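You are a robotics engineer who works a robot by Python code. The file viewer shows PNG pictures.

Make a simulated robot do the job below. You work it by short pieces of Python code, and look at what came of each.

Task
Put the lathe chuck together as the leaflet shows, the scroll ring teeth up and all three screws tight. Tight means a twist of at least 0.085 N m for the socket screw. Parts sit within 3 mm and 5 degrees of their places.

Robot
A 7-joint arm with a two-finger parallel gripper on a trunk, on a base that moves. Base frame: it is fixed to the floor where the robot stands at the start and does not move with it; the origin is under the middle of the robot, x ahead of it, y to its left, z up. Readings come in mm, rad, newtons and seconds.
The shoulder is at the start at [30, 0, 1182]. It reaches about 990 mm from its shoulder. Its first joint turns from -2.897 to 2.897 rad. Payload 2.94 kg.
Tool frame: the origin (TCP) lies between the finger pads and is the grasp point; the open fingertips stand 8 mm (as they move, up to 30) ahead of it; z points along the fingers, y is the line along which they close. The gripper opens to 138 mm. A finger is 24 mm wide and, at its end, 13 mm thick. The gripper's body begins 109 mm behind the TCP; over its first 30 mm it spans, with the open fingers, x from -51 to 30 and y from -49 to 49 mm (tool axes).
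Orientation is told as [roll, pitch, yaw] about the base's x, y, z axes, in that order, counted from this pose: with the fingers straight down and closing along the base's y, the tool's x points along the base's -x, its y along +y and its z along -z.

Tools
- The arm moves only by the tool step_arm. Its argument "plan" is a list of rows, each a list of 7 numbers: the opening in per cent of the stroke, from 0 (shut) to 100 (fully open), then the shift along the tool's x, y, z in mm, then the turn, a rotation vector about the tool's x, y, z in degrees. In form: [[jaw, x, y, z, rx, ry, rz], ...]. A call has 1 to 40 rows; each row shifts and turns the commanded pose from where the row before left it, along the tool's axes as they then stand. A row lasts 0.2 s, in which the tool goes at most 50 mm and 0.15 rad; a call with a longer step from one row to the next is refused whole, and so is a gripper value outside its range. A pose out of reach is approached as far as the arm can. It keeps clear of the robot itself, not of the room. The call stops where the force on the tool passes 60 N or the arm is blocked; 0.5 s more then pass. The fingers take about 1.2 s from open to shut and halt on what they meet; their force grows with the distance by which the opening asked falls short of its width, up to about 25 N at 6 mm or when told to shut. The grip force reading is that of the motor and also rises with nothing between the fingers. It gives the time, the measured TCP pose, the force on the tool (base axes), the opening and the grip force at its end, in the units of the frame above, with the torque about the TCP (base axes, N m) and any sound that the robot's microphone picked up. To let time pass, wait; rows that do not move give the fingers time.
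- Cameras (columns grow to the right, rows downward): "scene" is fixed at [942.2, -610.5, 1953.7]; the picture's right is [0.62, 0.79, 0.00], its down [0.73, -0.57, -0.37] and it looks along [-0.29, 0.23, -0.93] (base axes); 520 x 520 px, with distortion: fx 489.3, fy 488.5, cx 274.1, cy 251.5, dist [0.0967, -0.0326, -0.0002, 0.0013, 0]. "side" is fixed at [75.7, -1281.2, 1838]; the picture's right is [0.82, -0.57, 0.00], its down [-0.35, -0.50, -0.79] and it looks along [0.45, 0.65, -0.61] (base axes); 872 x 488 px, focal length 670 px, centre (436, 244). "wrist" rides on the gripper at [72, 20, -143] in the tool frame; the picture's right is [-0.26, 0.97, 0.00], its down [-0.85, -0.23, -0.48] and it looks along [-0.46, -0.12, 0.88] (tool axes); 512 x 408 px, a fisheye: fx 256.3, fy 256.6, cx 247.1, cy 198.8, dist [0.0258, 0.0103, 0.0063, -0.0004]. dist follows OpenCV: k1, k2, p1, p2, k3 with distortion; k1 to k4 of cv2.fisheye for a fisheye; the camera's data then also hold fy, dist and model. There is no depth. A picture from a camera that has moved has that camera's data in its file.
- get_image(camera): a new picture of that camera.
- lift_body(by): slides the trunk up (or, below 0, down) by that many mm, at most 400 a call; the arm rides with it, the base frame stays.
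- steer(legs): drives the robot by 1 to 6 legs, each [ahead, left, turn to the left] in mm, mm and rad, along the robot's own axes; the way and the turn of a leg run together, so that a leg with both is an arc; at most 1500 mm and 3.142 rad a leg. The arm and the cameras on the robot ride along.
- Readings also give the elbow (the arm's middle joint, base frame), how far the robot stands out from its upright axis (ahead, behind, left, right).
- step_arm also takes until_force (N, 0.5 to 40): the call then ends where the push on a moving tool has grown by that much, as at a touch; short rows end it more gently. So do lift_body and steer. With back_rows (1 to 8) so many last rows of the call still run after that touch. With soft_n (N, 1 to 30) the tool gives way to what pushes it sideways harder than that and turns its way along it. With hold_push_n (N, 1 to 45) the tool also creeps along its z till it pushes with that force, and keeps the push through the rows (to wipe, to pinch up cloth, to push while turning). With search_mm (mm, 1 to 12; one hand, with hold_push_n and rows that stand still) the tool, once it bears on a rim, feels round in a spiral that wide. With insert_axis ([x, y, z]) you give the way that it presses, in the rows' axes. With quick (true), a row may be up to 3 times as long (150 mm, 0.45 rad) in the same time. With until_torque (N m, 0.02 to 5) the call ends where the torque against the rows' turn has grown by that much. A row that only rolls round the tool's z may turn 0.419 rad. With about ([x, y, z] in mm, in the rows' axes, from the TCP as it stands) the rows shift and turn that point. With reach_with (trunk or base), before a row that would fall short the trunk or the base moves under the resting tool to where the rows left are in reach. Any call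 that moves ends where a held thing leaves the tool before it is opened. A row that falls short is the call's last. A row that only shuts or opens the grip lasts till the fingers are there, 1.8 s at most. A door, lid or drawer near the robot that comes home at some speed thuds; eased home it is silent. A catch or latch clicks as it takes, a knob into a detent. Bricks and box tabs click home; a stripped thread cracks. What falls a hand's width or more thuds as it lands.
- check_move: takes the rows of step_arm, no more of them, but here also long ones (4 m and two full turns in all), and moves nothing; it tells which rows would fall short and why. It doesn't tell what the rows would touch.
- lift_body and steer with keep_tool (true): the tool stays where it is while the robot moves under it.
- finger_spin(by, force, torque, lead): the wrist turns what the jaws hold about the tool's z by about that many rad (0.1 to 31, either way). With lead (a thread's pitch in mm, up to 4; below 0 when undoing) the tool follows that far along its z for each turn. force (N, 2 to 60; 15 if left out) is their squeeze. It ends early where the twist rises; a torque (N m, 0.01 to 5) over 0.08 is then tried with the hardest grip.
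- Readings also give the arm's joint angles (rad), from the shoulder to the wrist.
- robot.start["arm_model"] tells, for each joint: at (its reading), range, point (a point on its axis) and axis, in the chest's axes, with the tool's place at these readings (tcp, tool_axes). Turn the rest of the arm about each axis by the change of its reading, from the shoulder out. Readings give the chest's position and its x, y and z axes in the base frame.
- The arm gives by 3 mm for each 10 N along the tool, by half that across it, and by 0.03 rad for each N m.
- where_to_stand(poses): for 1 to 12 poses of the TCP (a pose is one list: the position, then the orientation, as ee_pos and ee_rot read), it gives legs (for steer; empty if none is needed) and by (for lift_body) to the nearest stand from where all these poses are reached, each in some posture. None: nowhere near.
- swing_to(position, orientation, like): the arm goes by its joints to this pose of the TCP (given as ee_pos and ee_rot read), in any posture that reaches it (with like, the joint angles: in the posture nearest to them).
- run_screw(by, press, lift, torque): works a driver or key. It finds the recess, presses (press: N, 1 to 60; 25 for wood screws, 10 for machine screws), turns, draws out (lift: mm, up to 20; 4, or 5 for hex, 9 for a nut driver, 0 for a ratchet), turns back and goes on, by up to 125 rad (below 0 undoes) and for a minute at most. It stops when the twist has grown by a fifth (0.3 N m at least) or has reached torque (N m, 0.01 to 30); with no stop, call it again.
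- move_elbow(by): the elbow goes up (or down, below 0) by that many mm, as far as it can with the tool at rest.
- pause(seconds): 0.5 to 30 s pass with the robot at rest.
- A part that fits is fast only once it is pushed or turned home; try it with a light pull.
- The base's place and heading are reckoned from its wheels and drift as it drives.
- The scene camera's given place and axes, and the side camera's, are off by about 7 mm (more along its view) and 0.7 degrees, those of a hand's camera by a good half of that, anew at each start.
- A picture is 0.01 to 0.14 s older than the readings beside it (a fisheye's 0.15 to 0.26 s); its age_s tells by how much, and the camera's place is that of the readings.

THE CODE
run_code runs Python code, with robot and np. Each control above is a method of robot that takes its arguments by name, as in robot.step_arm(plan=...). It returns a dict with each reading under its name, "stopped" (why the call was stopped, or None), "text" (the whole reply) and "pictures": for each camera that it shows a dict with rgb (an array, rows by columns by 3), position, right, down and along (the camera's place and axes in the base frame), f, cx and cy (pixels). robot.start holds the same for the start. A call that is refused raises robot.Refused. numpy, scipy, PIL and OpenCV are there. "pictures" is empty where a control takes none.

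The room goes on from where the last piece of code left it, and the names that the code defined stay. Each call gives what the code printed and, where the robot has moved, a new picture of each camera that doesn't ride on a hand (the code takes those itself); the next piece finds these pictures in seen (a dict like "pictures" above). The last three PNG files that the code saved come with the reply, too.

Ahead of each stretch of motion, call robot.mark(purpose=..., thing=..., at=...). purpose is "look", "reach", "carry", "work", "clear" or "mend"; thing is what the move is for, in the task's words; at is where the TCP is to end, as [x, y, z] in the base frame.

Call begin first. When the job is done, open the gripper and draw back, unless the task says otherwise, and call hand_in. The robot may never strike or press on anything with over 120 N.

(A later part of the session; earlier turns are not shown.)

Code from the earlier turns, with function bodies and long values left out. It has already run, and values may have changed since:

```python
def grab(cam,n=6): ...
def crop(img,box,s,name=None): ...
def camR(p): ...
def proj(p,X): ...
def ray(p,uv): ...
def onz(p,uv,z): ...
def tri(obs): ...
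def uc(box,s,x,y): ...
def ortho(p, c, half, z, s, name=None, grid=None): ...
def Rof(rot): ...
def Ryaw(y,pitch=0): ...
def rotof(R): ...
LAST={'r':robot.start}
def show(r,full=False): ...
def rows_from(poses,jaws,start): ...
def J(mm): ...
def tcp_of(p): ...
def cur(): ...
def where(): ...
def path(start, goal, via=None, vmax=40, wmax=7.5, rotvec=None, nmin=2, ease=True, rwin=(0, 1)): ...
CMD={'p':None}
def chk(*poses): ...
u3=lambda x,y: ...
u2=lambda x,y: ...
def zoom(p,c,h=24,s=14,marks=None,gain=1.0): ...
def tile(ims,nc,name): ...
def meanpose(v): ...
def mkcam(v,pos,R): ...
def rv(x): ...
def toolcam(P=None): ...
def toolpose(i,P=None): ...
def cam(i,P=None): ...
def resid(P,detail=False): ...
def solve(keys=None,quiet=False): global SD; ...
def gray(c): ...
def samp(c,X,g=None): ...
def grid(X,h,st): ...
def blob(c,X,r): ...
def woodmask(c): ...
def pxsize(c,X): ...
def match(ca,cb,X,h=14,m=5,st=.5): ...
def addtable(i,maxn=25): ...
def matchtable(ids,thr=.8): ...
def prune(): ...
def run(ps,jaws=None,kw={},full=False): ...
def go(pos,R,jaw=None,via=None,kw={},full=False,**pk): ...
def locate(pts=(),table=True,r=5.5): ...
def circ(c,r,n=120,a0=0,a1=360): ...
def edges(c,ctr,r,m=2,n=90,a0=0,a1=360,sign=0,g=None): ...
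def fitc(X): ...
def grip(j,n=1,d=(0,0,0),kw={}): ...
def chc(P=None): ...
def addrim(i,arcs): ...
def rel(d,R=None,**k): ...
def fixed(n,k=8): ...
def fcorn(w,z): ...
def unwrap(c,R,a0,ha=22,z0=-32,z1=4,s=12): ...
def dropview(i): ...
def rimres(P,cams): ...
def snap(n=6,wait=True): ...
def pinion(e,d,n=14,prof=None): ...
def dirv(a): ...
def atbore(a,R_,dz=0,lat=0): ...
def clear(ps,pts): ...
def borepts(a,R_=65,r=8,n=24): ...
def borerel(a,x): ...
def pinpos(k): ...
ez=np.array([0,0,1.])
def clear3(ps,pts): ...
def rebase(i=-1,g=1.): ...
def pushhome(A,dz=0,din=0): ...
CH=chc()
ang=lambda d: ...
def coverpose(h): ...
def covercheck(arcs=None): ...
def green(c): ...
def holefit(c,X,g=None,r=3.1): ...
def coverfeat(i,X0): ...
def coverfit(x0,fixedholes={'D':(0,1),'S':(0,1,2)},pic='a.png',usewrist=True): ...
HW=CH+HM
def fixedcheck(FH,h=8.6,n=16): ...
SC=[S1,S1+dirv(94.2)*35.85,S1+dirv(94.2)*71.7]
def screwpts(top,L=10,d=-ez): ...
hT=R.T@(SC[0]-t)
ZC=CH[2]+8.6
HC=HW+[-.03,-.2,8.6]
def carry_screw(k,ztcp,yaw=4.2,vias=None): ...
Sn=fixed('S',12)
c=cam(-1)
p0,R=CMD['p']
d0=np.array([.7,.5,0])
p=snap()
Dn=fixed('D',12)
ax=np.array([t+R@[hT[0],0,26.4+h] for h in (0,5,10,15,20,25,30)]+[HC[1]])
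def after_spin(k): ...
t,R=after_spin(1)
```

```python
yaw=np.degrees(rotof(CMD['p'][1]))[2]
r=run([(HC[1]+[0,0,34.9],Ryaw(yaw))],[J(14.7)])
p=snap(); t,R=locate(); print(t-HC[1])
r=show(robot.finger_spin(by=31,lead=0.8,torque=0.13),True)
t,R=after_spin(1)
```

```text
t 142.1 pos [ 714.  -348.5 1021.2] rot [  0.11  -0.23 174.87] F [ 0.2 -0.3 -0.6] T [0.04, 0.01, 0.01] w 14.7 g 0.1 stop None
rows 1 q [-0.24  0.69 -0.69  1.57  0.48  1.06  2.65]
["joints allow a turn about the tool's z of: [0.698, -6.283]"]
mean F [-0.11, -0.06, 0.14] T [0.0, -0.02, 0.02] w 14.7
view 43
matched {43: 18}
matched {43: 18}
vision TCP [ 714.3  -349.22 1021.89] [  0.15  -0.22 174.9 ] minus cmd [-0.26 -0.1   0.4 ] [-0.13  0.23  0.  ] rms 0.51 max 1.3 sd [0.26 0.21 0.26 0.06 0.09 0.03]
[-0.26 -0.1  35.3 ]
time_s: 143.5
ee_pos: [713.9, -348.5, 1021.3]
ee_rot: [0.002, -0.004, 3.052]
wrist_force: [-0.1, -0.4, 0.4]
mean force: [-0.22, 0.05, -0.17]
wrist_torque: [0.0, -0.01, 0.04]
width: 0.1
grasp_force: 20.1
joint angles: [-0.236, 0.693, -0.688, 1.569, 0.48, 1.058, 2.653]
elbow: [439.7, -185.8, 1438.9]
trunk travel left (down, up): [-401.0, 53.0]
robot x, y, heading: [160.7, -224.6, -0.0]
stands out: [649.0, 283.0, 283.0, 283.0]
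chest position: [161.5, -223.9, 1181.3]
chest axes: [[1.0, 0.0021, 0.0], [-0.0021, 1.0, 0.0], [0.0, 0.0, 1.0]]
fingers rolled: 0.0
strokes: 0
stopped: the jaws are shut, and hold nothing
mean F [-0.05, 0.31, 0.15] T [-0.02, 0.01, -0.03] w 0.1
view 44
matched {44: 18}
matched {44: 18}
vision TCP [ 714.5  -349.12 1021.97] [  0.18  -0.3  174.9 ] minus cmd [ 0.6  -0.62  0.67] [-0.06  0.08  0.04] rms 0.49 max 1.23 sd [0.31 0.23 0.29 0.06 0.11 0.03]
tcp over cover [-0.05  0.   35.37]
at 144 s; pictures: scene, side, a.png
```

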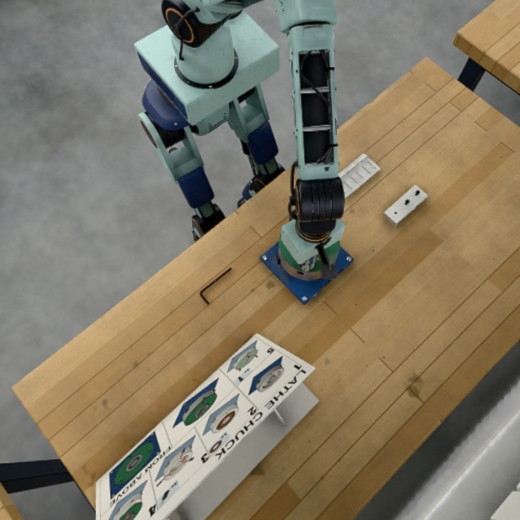

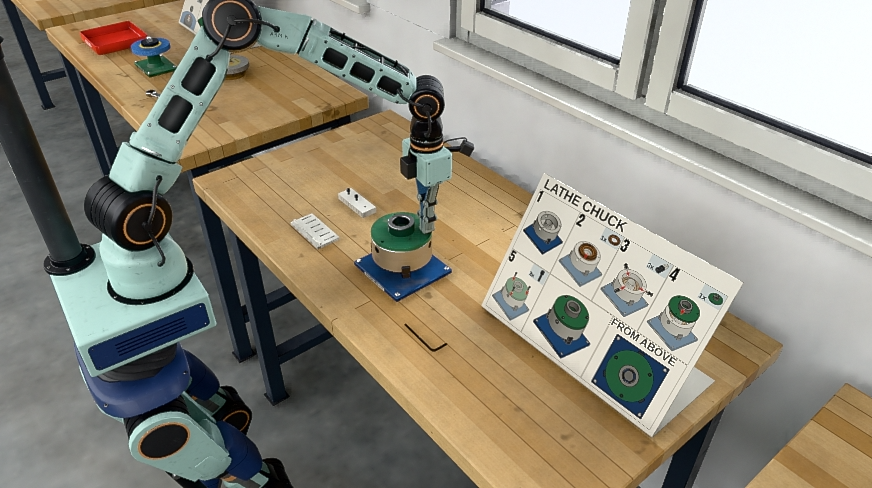

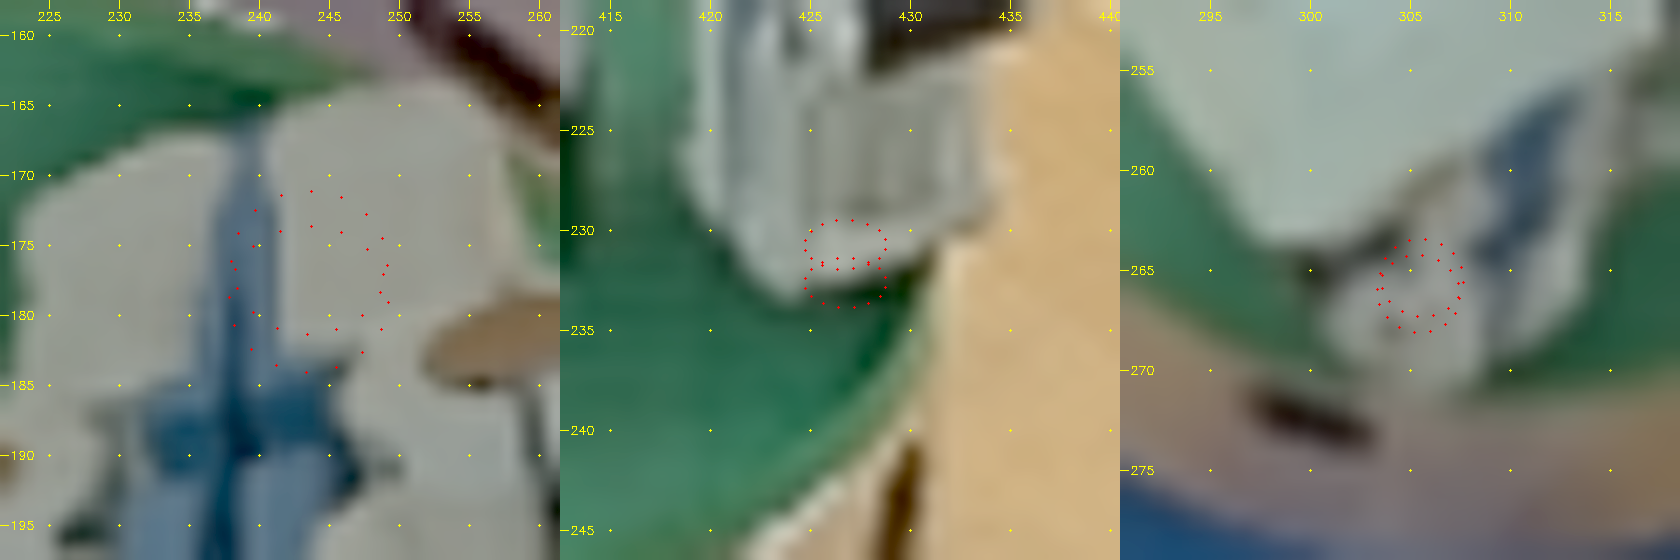

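```python
tc=toolcam()
def tipz(uv,x=11.7):
    d=ray(tc,np.array(uv)); return tc['position']+d*(x-tc['position'][0])/d[0]
for w,uv in ((0.1,(239,166.3)),(8.4,(233.6,167.6)),(14.7,(229.8,168.2)),(21.6,(225,169.2)),(33.9,(217.6,170.7))): print(w,tipz(uv))
X=np.vstack([circ(HW[1]+[0,0,8.6+h],4.3,16) for h in (5,)])
tile([zoom(cam(i),(242,178),15,20,proj(cam(i),X),2) for i in (41,42,43)],3,'a.png')
for i,uv in ((42,(243.6,181.2)),):
    print([ (onz(cam(i),np.array(uv),ZC+h)-HW[1])[:2] for h in (4,5,6,7,8)])
```

```text
0.1 [11.7  -0.3  28.17]
8.4 [11.7  -4.44 28.4 ]
14.7 [11.7  -7.42 29.26]
21.6 [ 11.7  -11.19  29.84]
33.9 [ 11.7  -17.12  30.88]
[array([-1.49,  0.56]), array([-1.06,  0.38]), array([-0.64,  0.19]), array([-0.21,  0.  ]), array([ 0.22, -0.18])]
at 144 s; pictures: a.png
```

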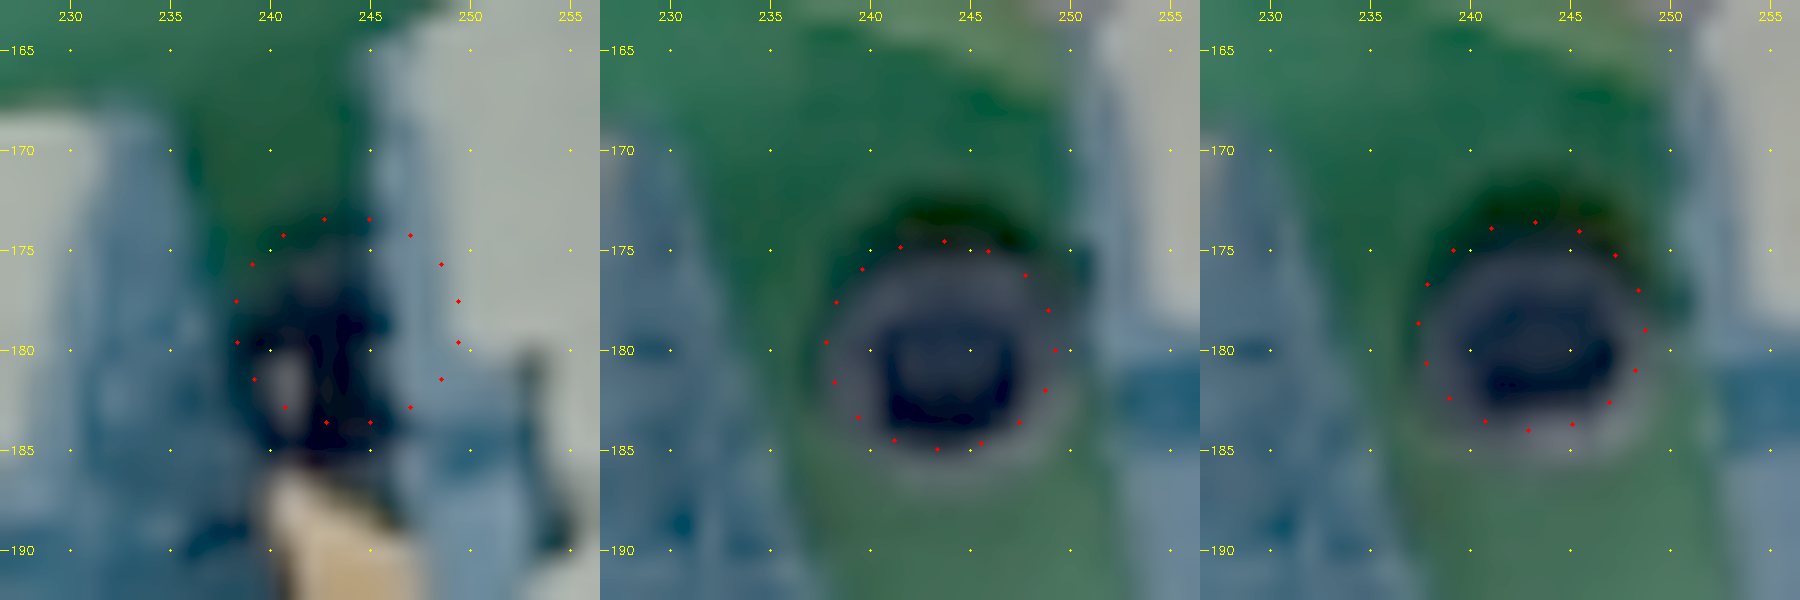

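```python
robot.mark(purpose='mend',thing='socket screw',at=list(map(float,HC[1]+[0,0,32.5])))
p0,R=CMD['p']
r=run([(p0,R),(HW[1]+[0,0,8.6+32.5],Ryaw(yaw))],[J(15)]*2); CMD['ok']=False
p=snap(); t,R=locate(); print(t-HC[1])
if 31.7<t[2]-ZC<33.2:
    robot.mark(purpose='work',thing='socket screw',at=list(map(float,HC[1]+[0,0,30])))
    r=show(robot.finger_spin(by=31,lead=0.8,torque=0.13),True)
    t,R=after_spin(1)
```

```text
t 145.3 pos [ 714.6 -347.1 1019.7] rot [  0.06   0.52 174.87] F [ 0.7  0.4 -0.5] T [0.0, -0.02, 0.02] w 14.9 g 0.1 stop None
rows 2 q [-0.24  0.69 -0.68  1.58  0.49  1.03  2.65]
["joints allow a turn about the tool's z of: [0.698, -6.283]"]
mean F [0.36, 0.14, -0.16] T [0.02, -0.01, -0.01] w 14.9
view 45
matched {45: 17}
matched {45: 18}
vision TCP [ 714.9  -348.26 1018.91] [  0.03   0.41 174.9 ] minus cmd [ 0.32  0.66 -0.19] [-0.07 -0.41  0.01] rms 0.45 max 1.19 sd [0.31 0.22 0.28 0.06 0.11 0.03]
[ 0.35  0.86 32.31]
time_s: 170.8
ee_pos: [715.4, -348.4, 1019.1]
ee_rot: [0.001, 0.006, -1.471]
wrist_force: [-0.7, -0.7, 0.0]
mean force: [-0.26, 0.16, -0.14]
wrist_torque: [0.0, -0.02, 0.01]
width: 15.1
grasp_force: 0.1
joint angles: [0.019, 0.613, -0.307, 1.576, 0.216, 0.986, 1.08]
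elbow: [422.1, -235.7, 1457.2]
trunk travel left (down, up): [-401.0, 53.0]
robot x, y, heading: [160.7, -224.6, -0.0]
stands out: [603.0, 283.0, 283.0, 283.0]
chest position: [161.4, -223.8, 1181.3]
chest axes: [[1.0, 0.0021, 0.0], [-0.0021, 1.0, 0.0], [0.0, 0.0, 1.0]]
fingers rolled: 5.986
strokes: 5
stopped: the twist at the wrist rose to the torque asked for
mean F [-0.08, 0.23, 0.12] T [-0.01, 0.02, 0.0] w 15.1
view 46
matched {46: 10}
matched {46: 11}
vision TCP [ 714.48 -348.21 1018.2 ] [ -0.02   0.23 -84.38] minus cmd [-0.92  0.19 -0.9 ] [-0.12  0.07 -0.1 ] rms 0.33 max 0.83 sd [0.29 0.31 0.23 0.1  0.06 0.03]
tcp over cover [-0.08  0.91 31.6 ]
at 171 s; pictures: scene, side, a.png
```

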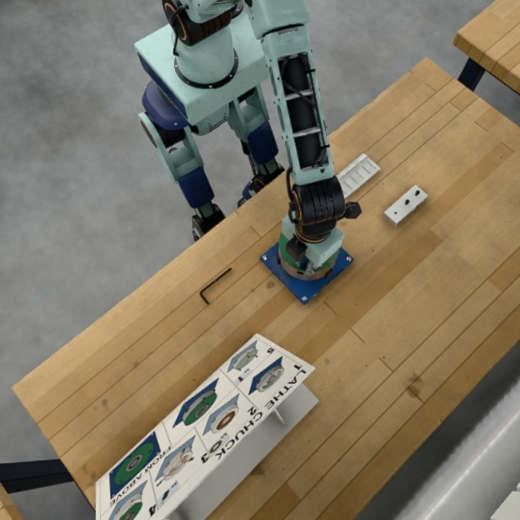

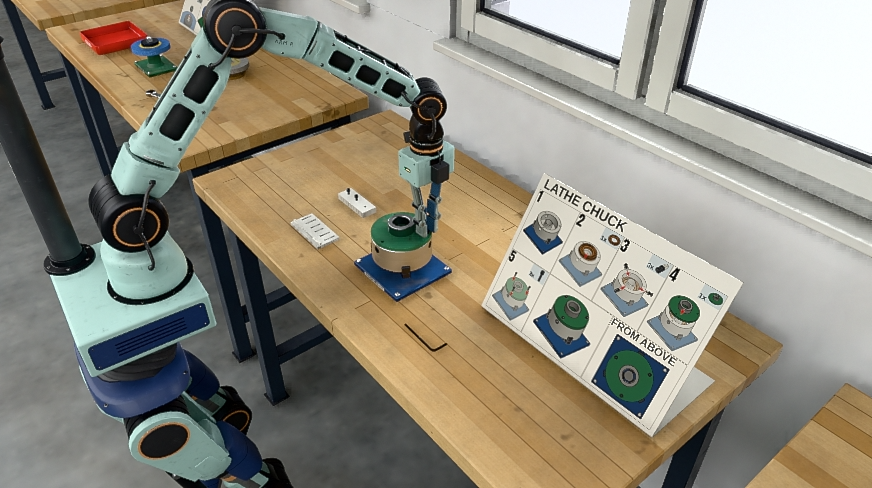

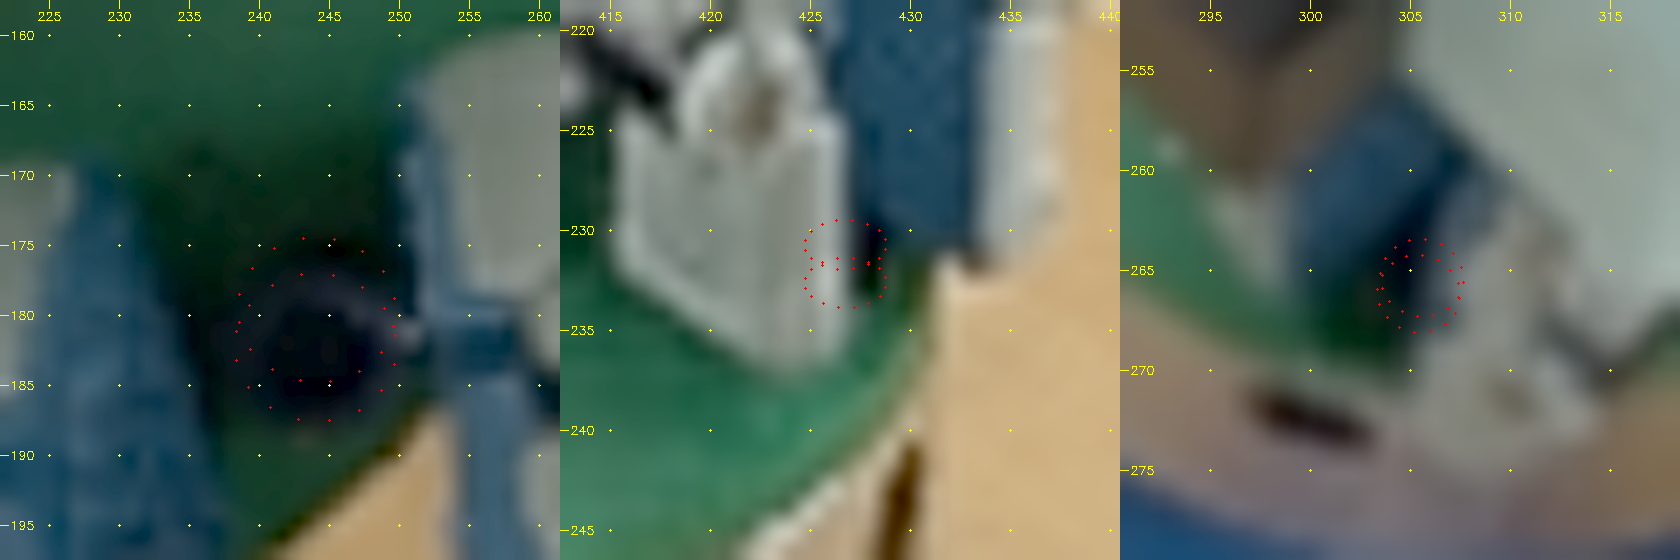

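```python
def reach_screw(k,vias=None):
    tgt=SC[k]+[0,0,24.4]
    robot.mark(purpose='reach',thing='socket screw',at=list(map(float,tgt)))
    s0,R=CMD['p']; up=[(s0+[0,0,h],R) for h in (7,20)]
    ps=up+path(up[-1],(tgt,Ryaw(4.2)),vias or [s0+[0,0,55],s0*.6+tgt*.4+[0,0,85],tgt+[0,-10,90],tgt+[0,0,45]],vmax=34,rwin=(0,.9),wmax=8.4)
    print(np.array([np.r_[np.hypot(*(a-CH)[:2]),a[2]-31-(ZC+22)] for a,b in ps]).T)
    r=run(ps,[J(15)]*2+[J(20)]*(len(ps)-2)); p=snap(); t,R=locate(); print('head in tool',R.T@(SC[k]-t))
    tile([zoom(cam(-1),(242,178),24,14,proj(cam(-1),screwpts(SC[k])),1.5),zoom(cam(-1),proj(cam(-1),CH+[0,0,10]),48,7,None,1.3)],2,'a.png')
    return t,R
t,R=reach_screw(1)
Dn=fixed('D',16); Sn=fixed('S',16)
X=np.vstack([circ(HW[1]+[0,0,8.6+h],4.3,16) for h in (0,5)])
tile([zoom(c,proj(c,HC[1]),10,28,proj(c,X) if m else None,1.5) for c in (Dn,Sn) for m in (0,1)],2,'b.png')
```

```text
[[  55.56   55.56   52.71   40.77   41.87   61.55   87.96  116.39  145.4   174.39  202.91  230.3   255.    272.39  276.35  276.49]
 [ -14.4    -1.4     7.38   16.16   18.32   16.67   12.74    7.02   -0.37   -9.53  -20.82  -34.99  -53.6   -79.12  -99.95 -107.05]]
t 174.9 pos [715.3 -33.4 935.1] rot [0.23 0.06 4.41] F [-0.1  1.  -0.2] T [0.03, -0.04, -0.01] w 20.3 g 0.1 stop None
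rows 16 q [-0.29  0.77  0.08  1.53 -0.07  0.84  0.32]
["joints allow a turn about the tool's z of: [3.316, -4.014]"]
mean F [-0.25, 0.17, 0.18] T [-0.01, -0.02, -0.01] w 20.3
view 47
matched {47: 12}
matched {47: 12}
vision TCP [715.16 -34.5  933.82] [0.06 0.05 4.29] minus cmd [-1.26 -0.41  1.27] [0.06 0.05 0.09] rms 0.49 max 0.97 sd [0.13 0.15 0.18 0.06 0.1  0.03]
head in tool [-1.31  0.29 25.67]
at 175 s; pictures: scene, side, a.png, b.png
```

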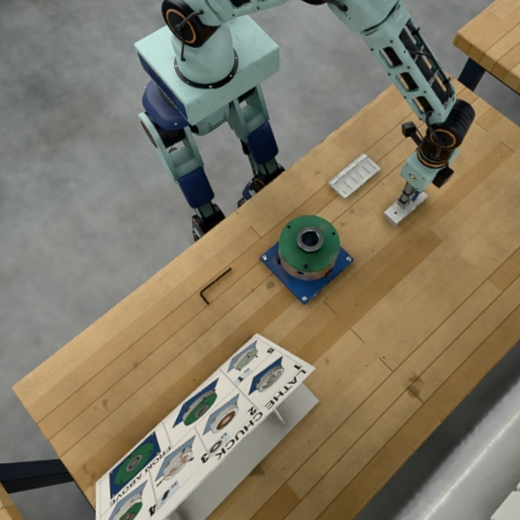

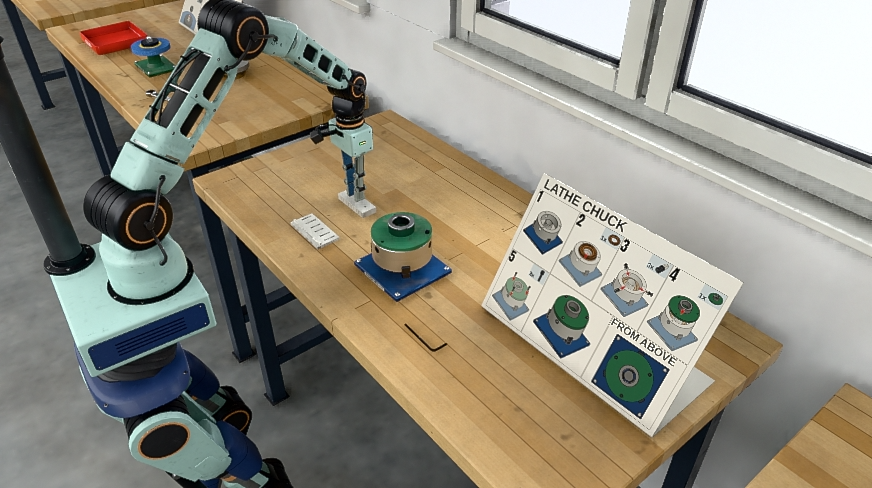

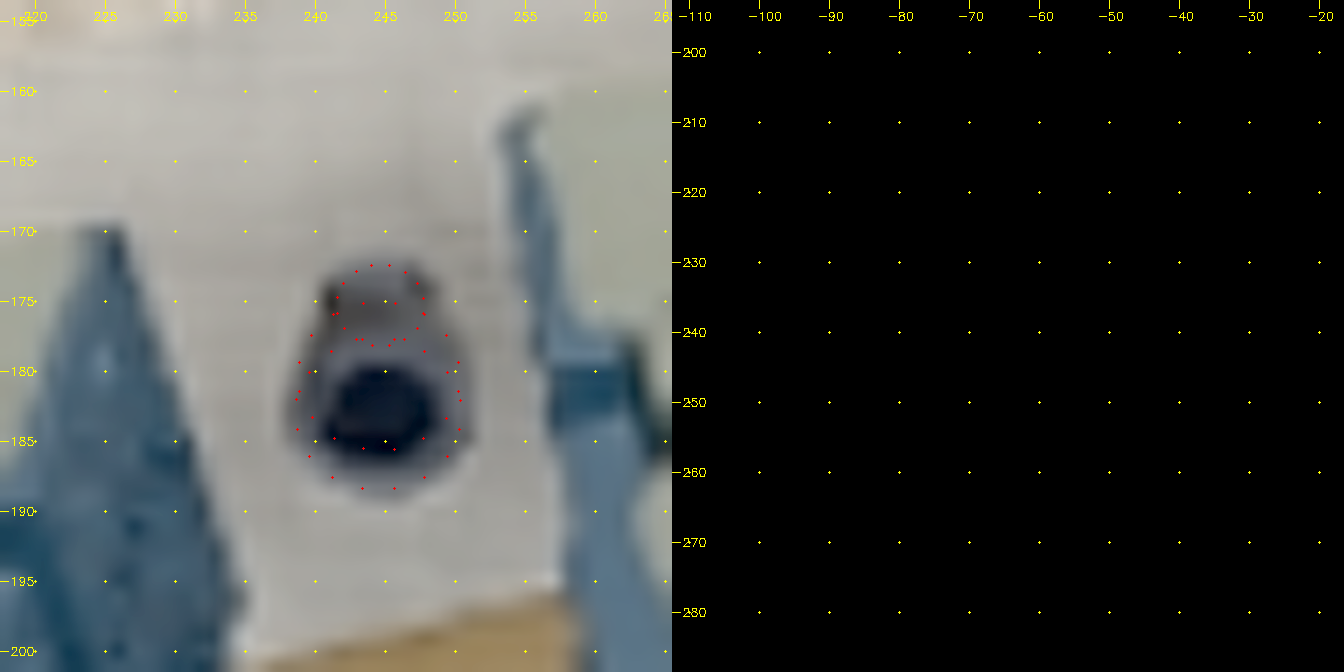

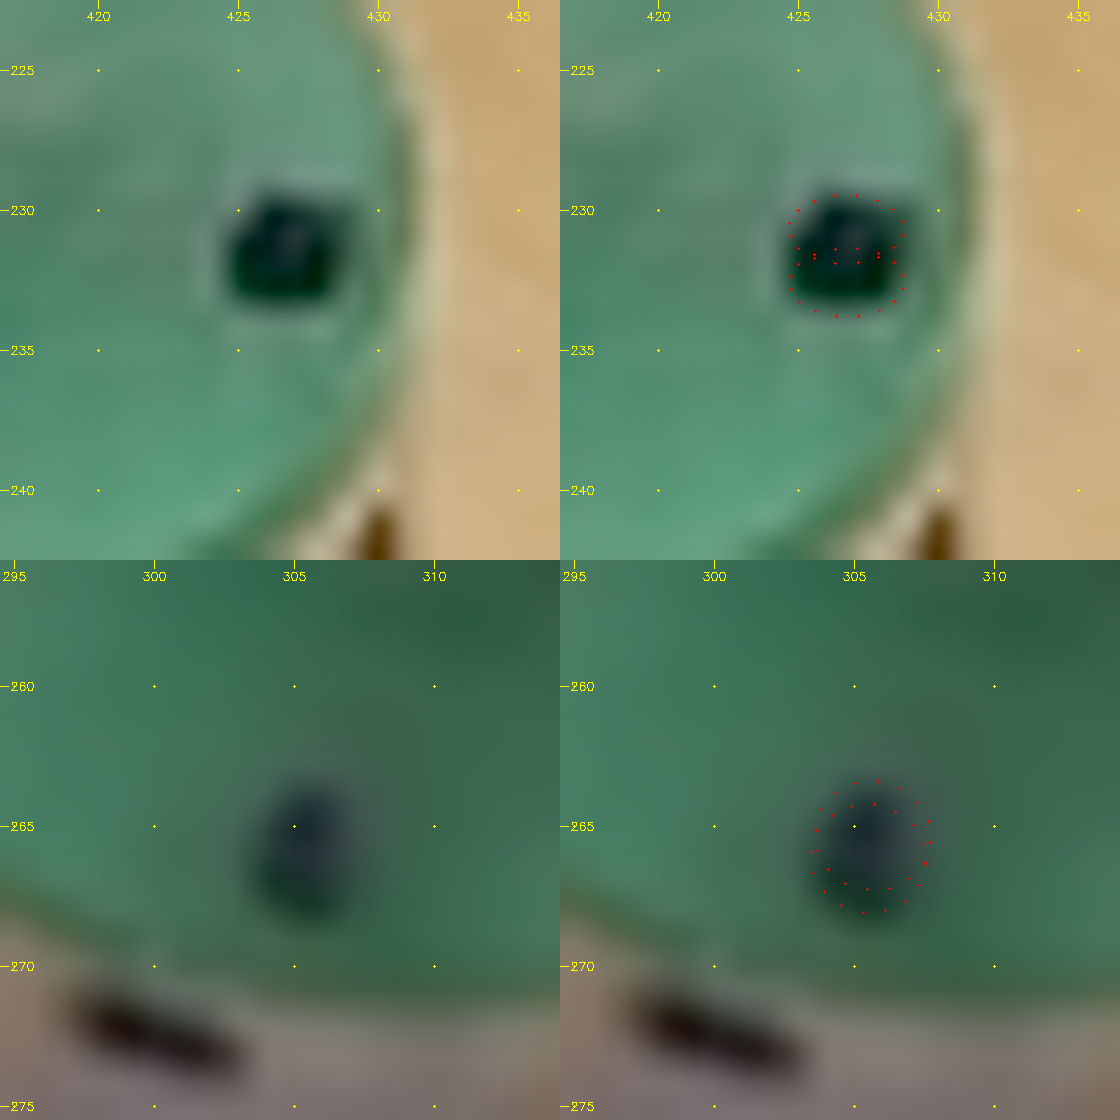

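```python
def grip_screw(k,d):
    p0,R=CMD['p']; q=p0+np.array(d,float)
    r=run([(q,R),(q,R)],[J(15),0])
    p=snap(); t,R=locate(); hT=R.T@(SC[k]-t); print('head in tool',hT); return r,hT,zoom(cam(-1),(242,175),20,14,proj(cam(-1),screwpts(SC[k])),1.5)
def hover_check(k,z1):
    p=snap(); t,R=locate(); Dn=fixed('D',12)
    ax=np.array([t+R@[hT[0],0,hT[2]+h] for h in (0,5,10,15,20,25,30)]+[HC[k]]); print('tip-hole',ax[-2]-HC[k])
    X=np.vstack([circ(HW[j]+[0,0,8.6+h],4.3,16) for h in (0,5) for j in range(3)])
    tile([z1,zoom(cam(-1),(242,172),20,14,proj(cam(-1),ax),1.7),zoom(Dn,proj(Dn,ax[4]),14,20,proj(Dn,ax),1.5),zoom(cam(-1),proj(cam(-1),CH+[0,0,8]),70,4,None,1.4)],2,'a.png')
    return t,R
r,hT,z1=grip_screw(1,[1.1,.1,-.5])
if 8<r['width']<9 and abs(hT[0])<.8:
    rebase(g=.6)
    robot.mark(purpose='carry',thing='socket screw',at=list(map(float,np.r_[HC[0][:2],1022])))
    p0=CMD['p'][0]; g=np.r_[HC[0][:2],1045]
    r=carry_screw(0,1045,vias=[p0+[0,0,115],[645,-160,1075],g+[-4,10,22]]); t,R=hover_check(0,z1)
```

```text
t 176.3 pos [716.7 -34.  935.3] rot [0.23 0.06 4.41] F [ 0.4  1.  -0.3] T [0.03, -0.01, 0.02] w 8.4 g 24.8 stop None
rows 2 q [-0.29  0.78  0.08  1.53 -0.07  0.84  0.32]
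["joints allow a turn about the tool's z of: [3.316, -3.84]"]
mean F [-0.05, -0.11, 0.3] T [0.01, 0.01, 0.03] w 8.4
view 48
matched {48: 13}
matched {48: 13}
vision TCP [716.53 -34.33 933.04] [0.06 0.04 4.27] minus cmd [-0.99 -0.34  0.99] [0.06 0.05 0.07] rms 0.51 max 1.11 sd [0.13 0.14 0.18 0.06 0.1  0.03]
head in tool [ 0.07  0.22 24.89]
[[ 276.47  276.47  276.47  275.94  269.99  253.53  231.12  205.99  179.73  153.18  126.95  101.78   79.     61.38   53.85   55.65   56.22]
 [-106.46  -99.46  -89.46  -80.05  -58.15  -34.42  -16.86   -4.21    4.88   11.3    15.57   17.98   18.6    17.26   13.11    6.53    1.9 ]]
t 180.7 pos [ 621.4 -319.5 1045.1] rot [ 0.   -0.17  4.24] F [-0.1  0.9  0.3] T [-0.02, -0.04, -0.03] w 8.4 g 25.0 stop None
rows 17 q [ 0.2   0.32 -0.03  1.93  0.01  0.89 -0.3 ]
["joints allow a turn about the tool's z of: [4.189, -3.665]"]
mean F [0.16, 0.11, -0.18] T [0.03, -0.01, -0.02] w 8.4
view 49
matched {49: 21}
matched {49: 20}
vision TCP [ 620.91 -319.56 1045.19] [-0.01 -0.21  4.23] minus cmd [-0.78  0.71  0.19] [ 0.   -0.21  0.03] rms 0.38 max 1.17 sd [0.26 0.3  0.27 0.07 0.06 0.03]
tip-hole [-0.65  0.7   3.7 ]
at 181 s; pictures: scene, side, a.png
```

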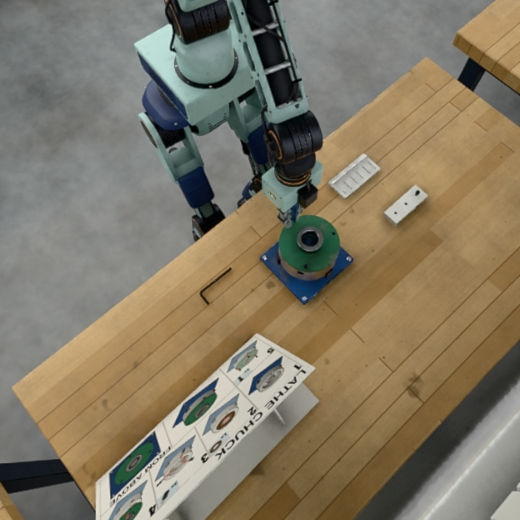

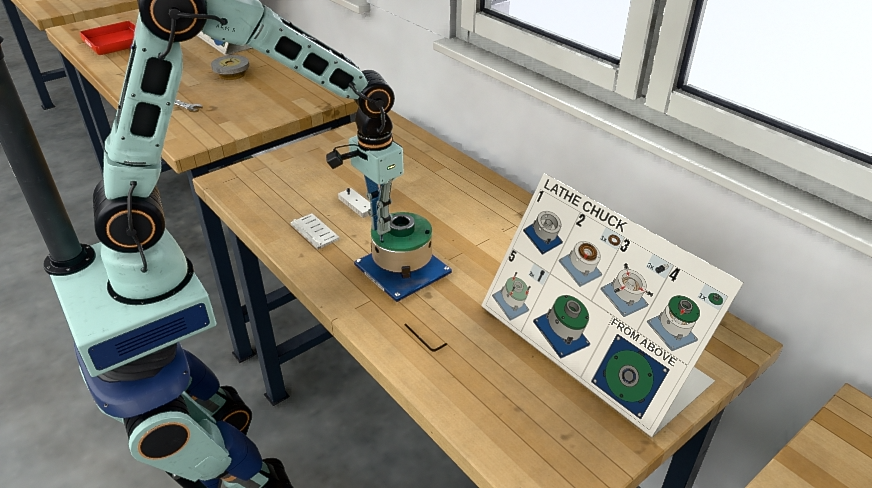

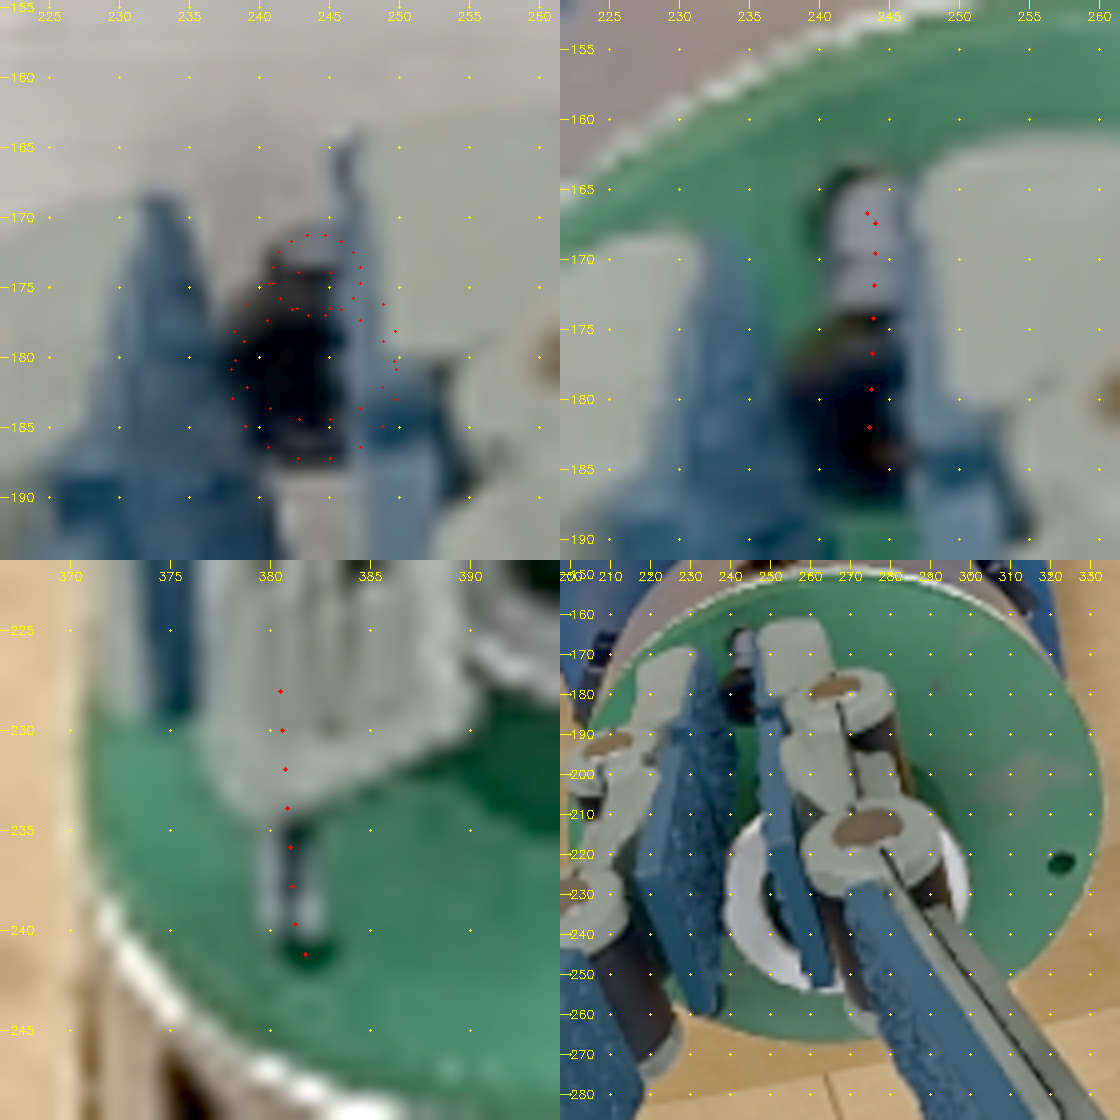

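```python
def lower_screw(k,d0):
    p0,R=CMD['p']; d0=np.array(d0,float)
    r=run([(p0+d0-ez*h,R) for h in (1.5,3,4.5,6.5,9,12,15,18,20.5,22.5,24,25.5)],kw=dict(until_force=3))
    p=snap(); t,R=locate(); print('tip below cover top',ZC-(t[2]-hT[2]-30),'tcp over cover',t-HC[k]); return t,R
t,R=lower_screw(0,[.7,-.5,0])
```

```text
t 184.0 pos [ 623.3 -320.1 1022.3] rot [ 0.   -0.23  4.18] F [0.4 1.2 1.1] T [0.02, 0.0, 0.01] w 8.4 g 24.6 stop stopped in row 12: the force on the tool changed by as much as was asked; the commanded pose now lies on the row's line, as far along as the tool got
rows 12 q [ 0.2   0.36 -0.03  1.95  0.01  0.83 -0.3 ]
["joints allow a turn about the tool's z of: [4.189, -3.665]", "stopped in row 12: the force on the tool changed by as much as was asked; the commanded pose now lies on the row's line, as far along as the tool got"]
mean F [-0.95, 0.99, -0.06] T [0.02, 0.04, 0.03] w 8.4
view 50
matched {50: 17}
matched {50: 18}
vision TCP [ 622.45 -320.16 1021.76] [-0.03 -0.2   4.22] minus cmd [0.07 0.6  2.26] [-0.02 -0.21  0.02] rms 0.34 max 0.85 sd [0.27 0.33 0.29 0.08 0.07 0.03]
tip below cover top 19.726717587971166 tcp over cover [ 0.77  0.1  35.16]
at 185 s; pictures: scene, side
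```

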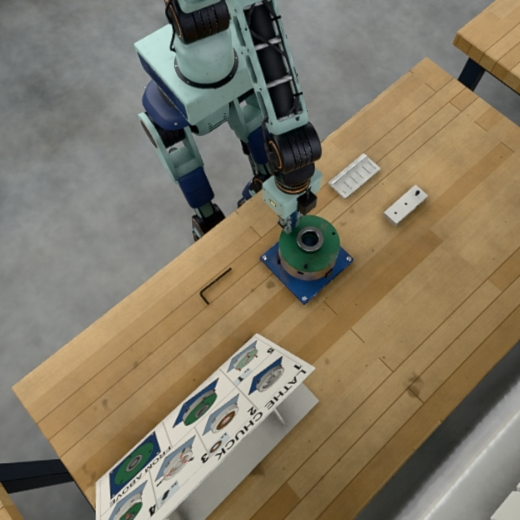

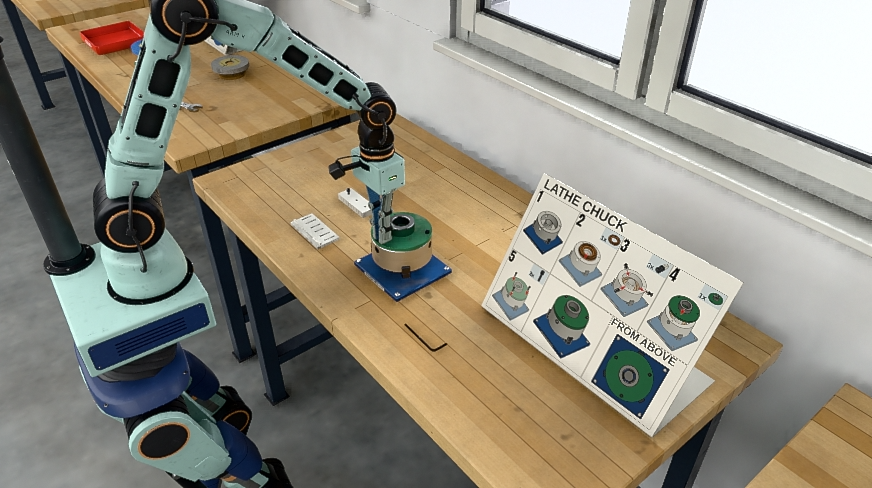

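```python
robot.mark(purpose='work',thing='socket screw',at=list(map(float,HC[0]+[0,0,31.5])))
r=show(robot.finger_spin(by=31,lead=0.8,torque=0.13),True)
t,R=after_spin(0)
```

```text
time_s: 240.8
ee_pos: [621.4, -320.0, 1019.3]
ee_rot: [-0.008, 0.002, -1.465]
wrist_force: [1.1, -1.1, 0.0]
mean force: [0.16, -0.48, 0.26]
wrist_torque: [0.02, -0.06, 0.01]
width: 15.2
grasp_force: 0.0
joint angles: [-0.152, 0.408, -0.449, 1.941, 0.23, 0.852, 1.047]
elbow: [361.8, -211.7, 1498.4]
trunk travel left (down, up): [-401.0, 53.0]
robot x, y, heading: [160.7, -224.6, -0.0]
stands out: [515.0, 283.0, 283.0, 283.0]
chest position: [161.5, -223.8, 1181.3]
chest axes: [[1.0, 0.0021, 0.0], [-0.0021, 1.0, 0.0], [0.0, 0.0, 1.0]]
fingers rolled: 25.203
strokes: 11
stopped: the twist at the wrist rose to the torque asked for
mean F [0.12, 0.31, -0.04] T [0.0, 0.04, 0.01] w 15.2
view 51
matched {51: 8}
matched {51: 8}
vision TCP [ 621.8  -319.97 1017.67] [ -0.56   0.04 -84.  ] minus cmd [ 0.4   0.03 -1.63] [-0.08  0.09 -0.06] rms 0.31 max 0.58 sd [0.35 0.4  0.43 0.11 0.1  0.05]
tcp over cover [ 0.12  0.3  31.07]
at 241 s; pictures: scene, side, a.png
```

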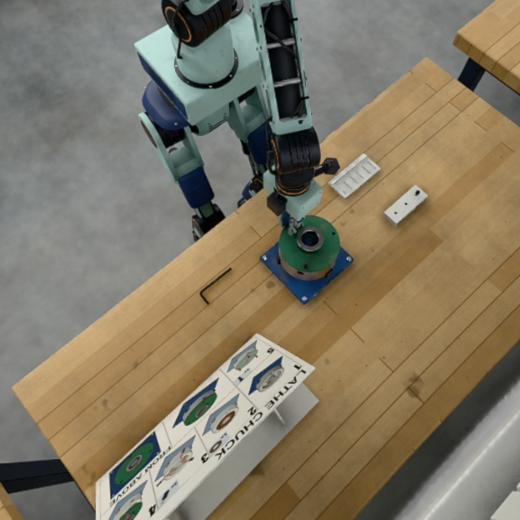

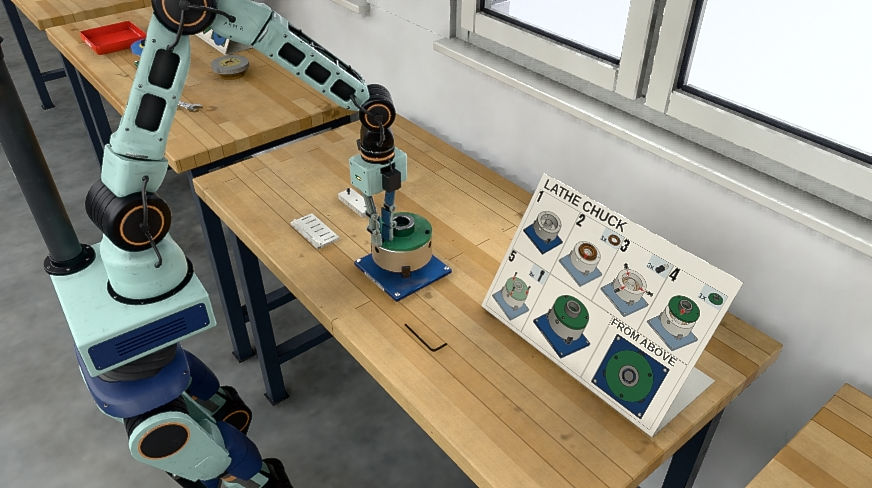

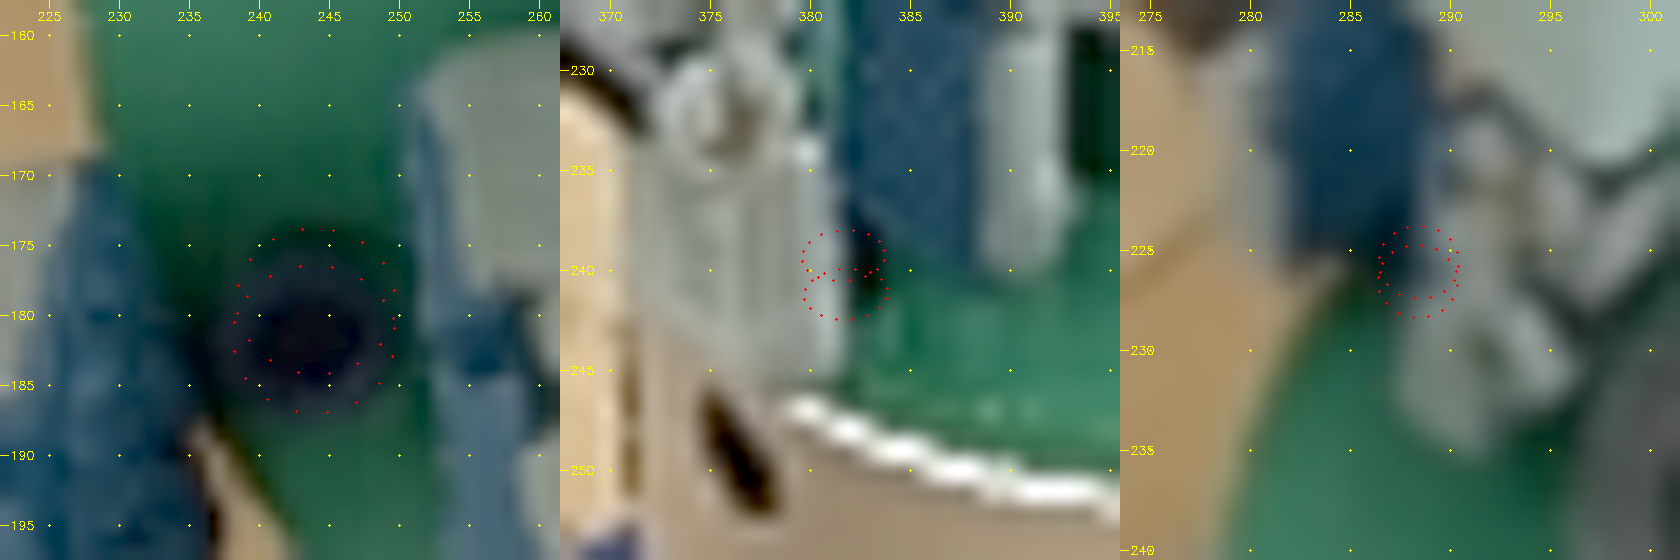

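```python
def twist_check(deg=4,n=6):
    p0,R=CMD['p']; Rz=lambda a:R@rv([0,0,a])
    r=run([(p0,R),(p0,Rz(deg/2)),(p0,Rz(deg))],[0]*3); T=[r['wrist_torque']]
    for i in range(n):
        r=robot.pause(seconds=.5); T.append(r['wrist_torque'])
    LAST['r']=r; T=np.array(T); print('Tz',T[:,2],'mean',T.mean(0).round(3).tolist(),'F',r['mean force'],'w',r['width'])
twist_check()
```

```text
t 242.6 pos [ 621.4 -319.9 1019.2] rot [ -0.52   0.17 -87.89] F [-0.3 -1.2 -0.5] T [0.02, 0.01, 0.13] w 9.3 g 25.2 stop None
rows 3 q [-0.16  0.41 -0.46  1.94  0.24  0.85  1.11]
["joints allow a turn about the tool's z of: [2.618, -5.236]"]
Tz [0.13 0.07 0.08 0.02 0.05 0.05 0.08] mean [0.003, -0.006, 0.069] F [-0.04, 0.03, -0.09] w 9.3
at 246 s; pictures: scene, side
```

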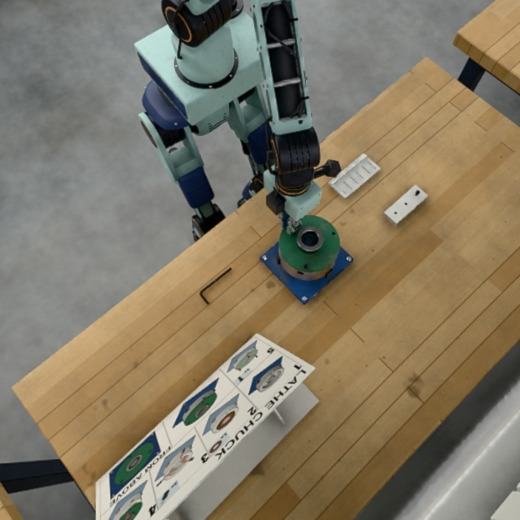

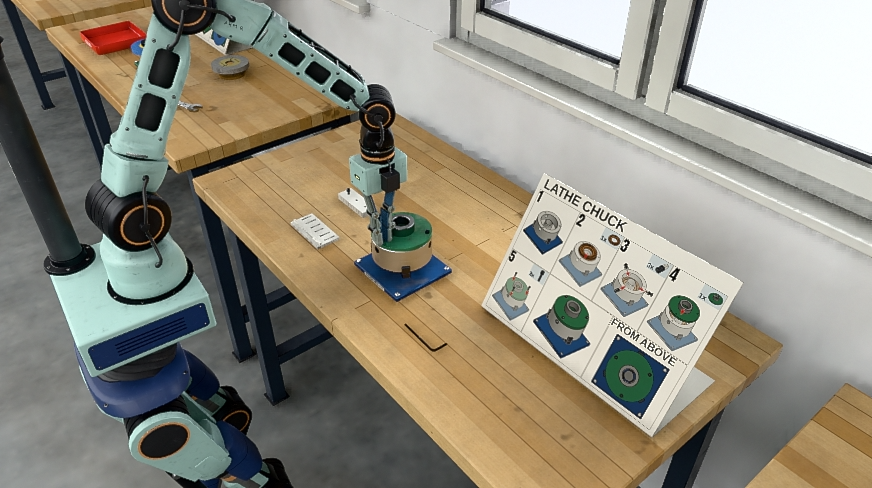

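```python
p0,R=CMD['p']
r=run([(p0,R@rv([0,0,a])) for a in np.arange(2,21,2)],kw=dict(until_torque=0.11),full=True); CMD['ok']=False
```

```text
time_s: 248.3
ee_pos: [621.5, -319.8, 1019.3]
ee_rot: [-0.008, -0.001, -1.883]
wrist_force: [1.1, 0.4, 0.0]
wrist_torque: [-0.03, -0.02, 0.03]
width: 9.8
grasp_force: 25.3
joint angles: [-0.225, 0.426, -0.538, 1.941, 0.279, 0.86, 1.424]
elbow: [366.8, -202.2, 1495.1]
joints allow a turn about the tool's z of: [2.269, -5.585]
trunk travel left (down, up): [-401.0, 53.0]
robot x, y, heading: [160.7, -224.7, -0.0]
stands out: [526.0, 283.0, 283.0, 283.0]
chest position: [161.5, -223.8, 1181.3]
chest axes: [[1.0, 0.002, 0.0], [-0.002, 1.0, -0.0001], [0.0, 0.0001, 1.0]]
at 248 s; pictures: scene, side
```

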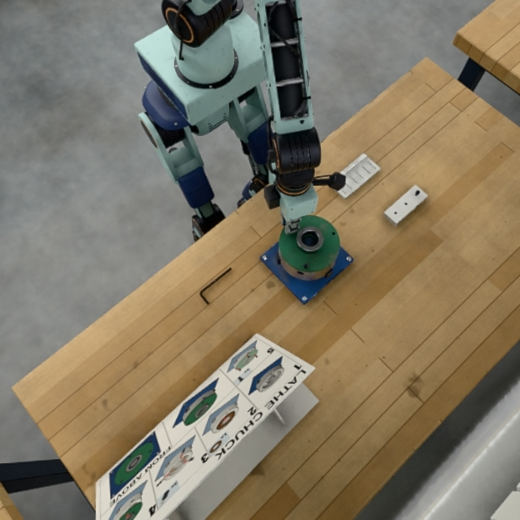

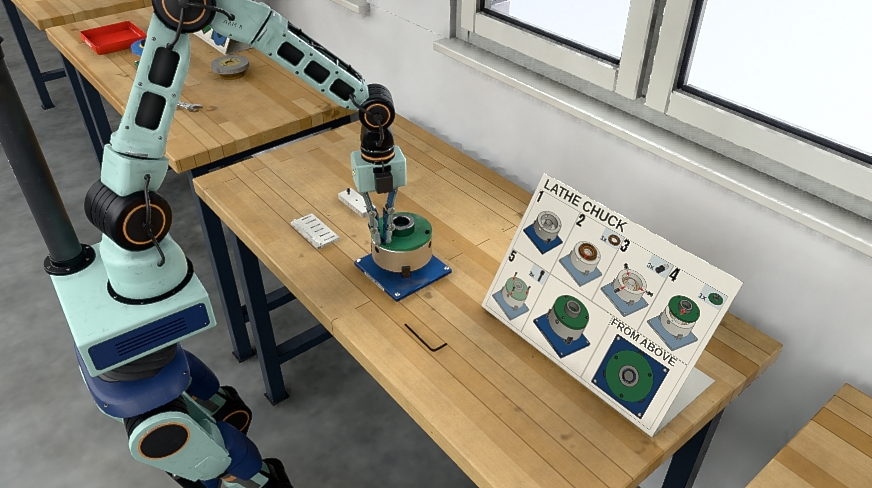

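```python
robot.mark(purpose='clear',thing='socket screw',at=list(map(float,CMD['p'][0])))
r=grip(J(15))
t,R=reach_screw(2)
```

```text
t 248.9 pos [ 621.4 -319.9 1019.3] rot [  -0.69    0.   -108.12] F [ 0.6 -0.5  0.5] T [-0.02, 0.02, 0.01] w 14.9 g 0.0 stop None
rows 1 q [-0.22  0.42 -0.54  1.94  0.28  0.86  1.43]
['mean force: [0.45, 0.03, 0.47]', "joints allow a turn about the tool's z of: [2.269, -5.585]"]
[[  56.04   56.04   54.64   49.48   53.06   67.48   87.53  110.06  133.74  157.93  182.3   206.63  230.69  254.16  276.43  295.97  308.79  311.49  311.59]
 [ -14.93   -1.93    5.63   14.3    17.59   17.62   15.82   12.69    8.43    3.13   -3.24  -10.78  -19.71  -30.44  -43.7   -60.84  -83.45 -101.09 -107.05]]
t 253.2 pos [714.7   2.1 933.7] rot [-0.06 -0.23  4.35] F [-0.5  0.3  1.1] T [-0.01, 0.0, -0.01] w 20.0 g 0.0 stop None
rows 19 q [-0.41  0.8  -0.01  1.48  0.01  0.86  0.33]
["joints allow a turn about the tool's z of: [3.316, -4.014]"]
mean F [0.04, 0.07, 0.23] T [0.0, -0.01, 0.01] w 20.0
view 52
matched {52: 15}
matched {52: 15}
vision TCP [714.94   1.87 932.18] [-0.08 -0.24  4.3 ] minus cmd [ 1.15  0.21 -0.36] [-0.06 -0.25  0.1 ] rms 0.51 max 1.26 sd [0.14 0.14 0.19 0.06 0.1  0.03]
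head in tool [ 1.26 -0.09 24.03]
at 254 s; pictures: scene, side, a.png
```

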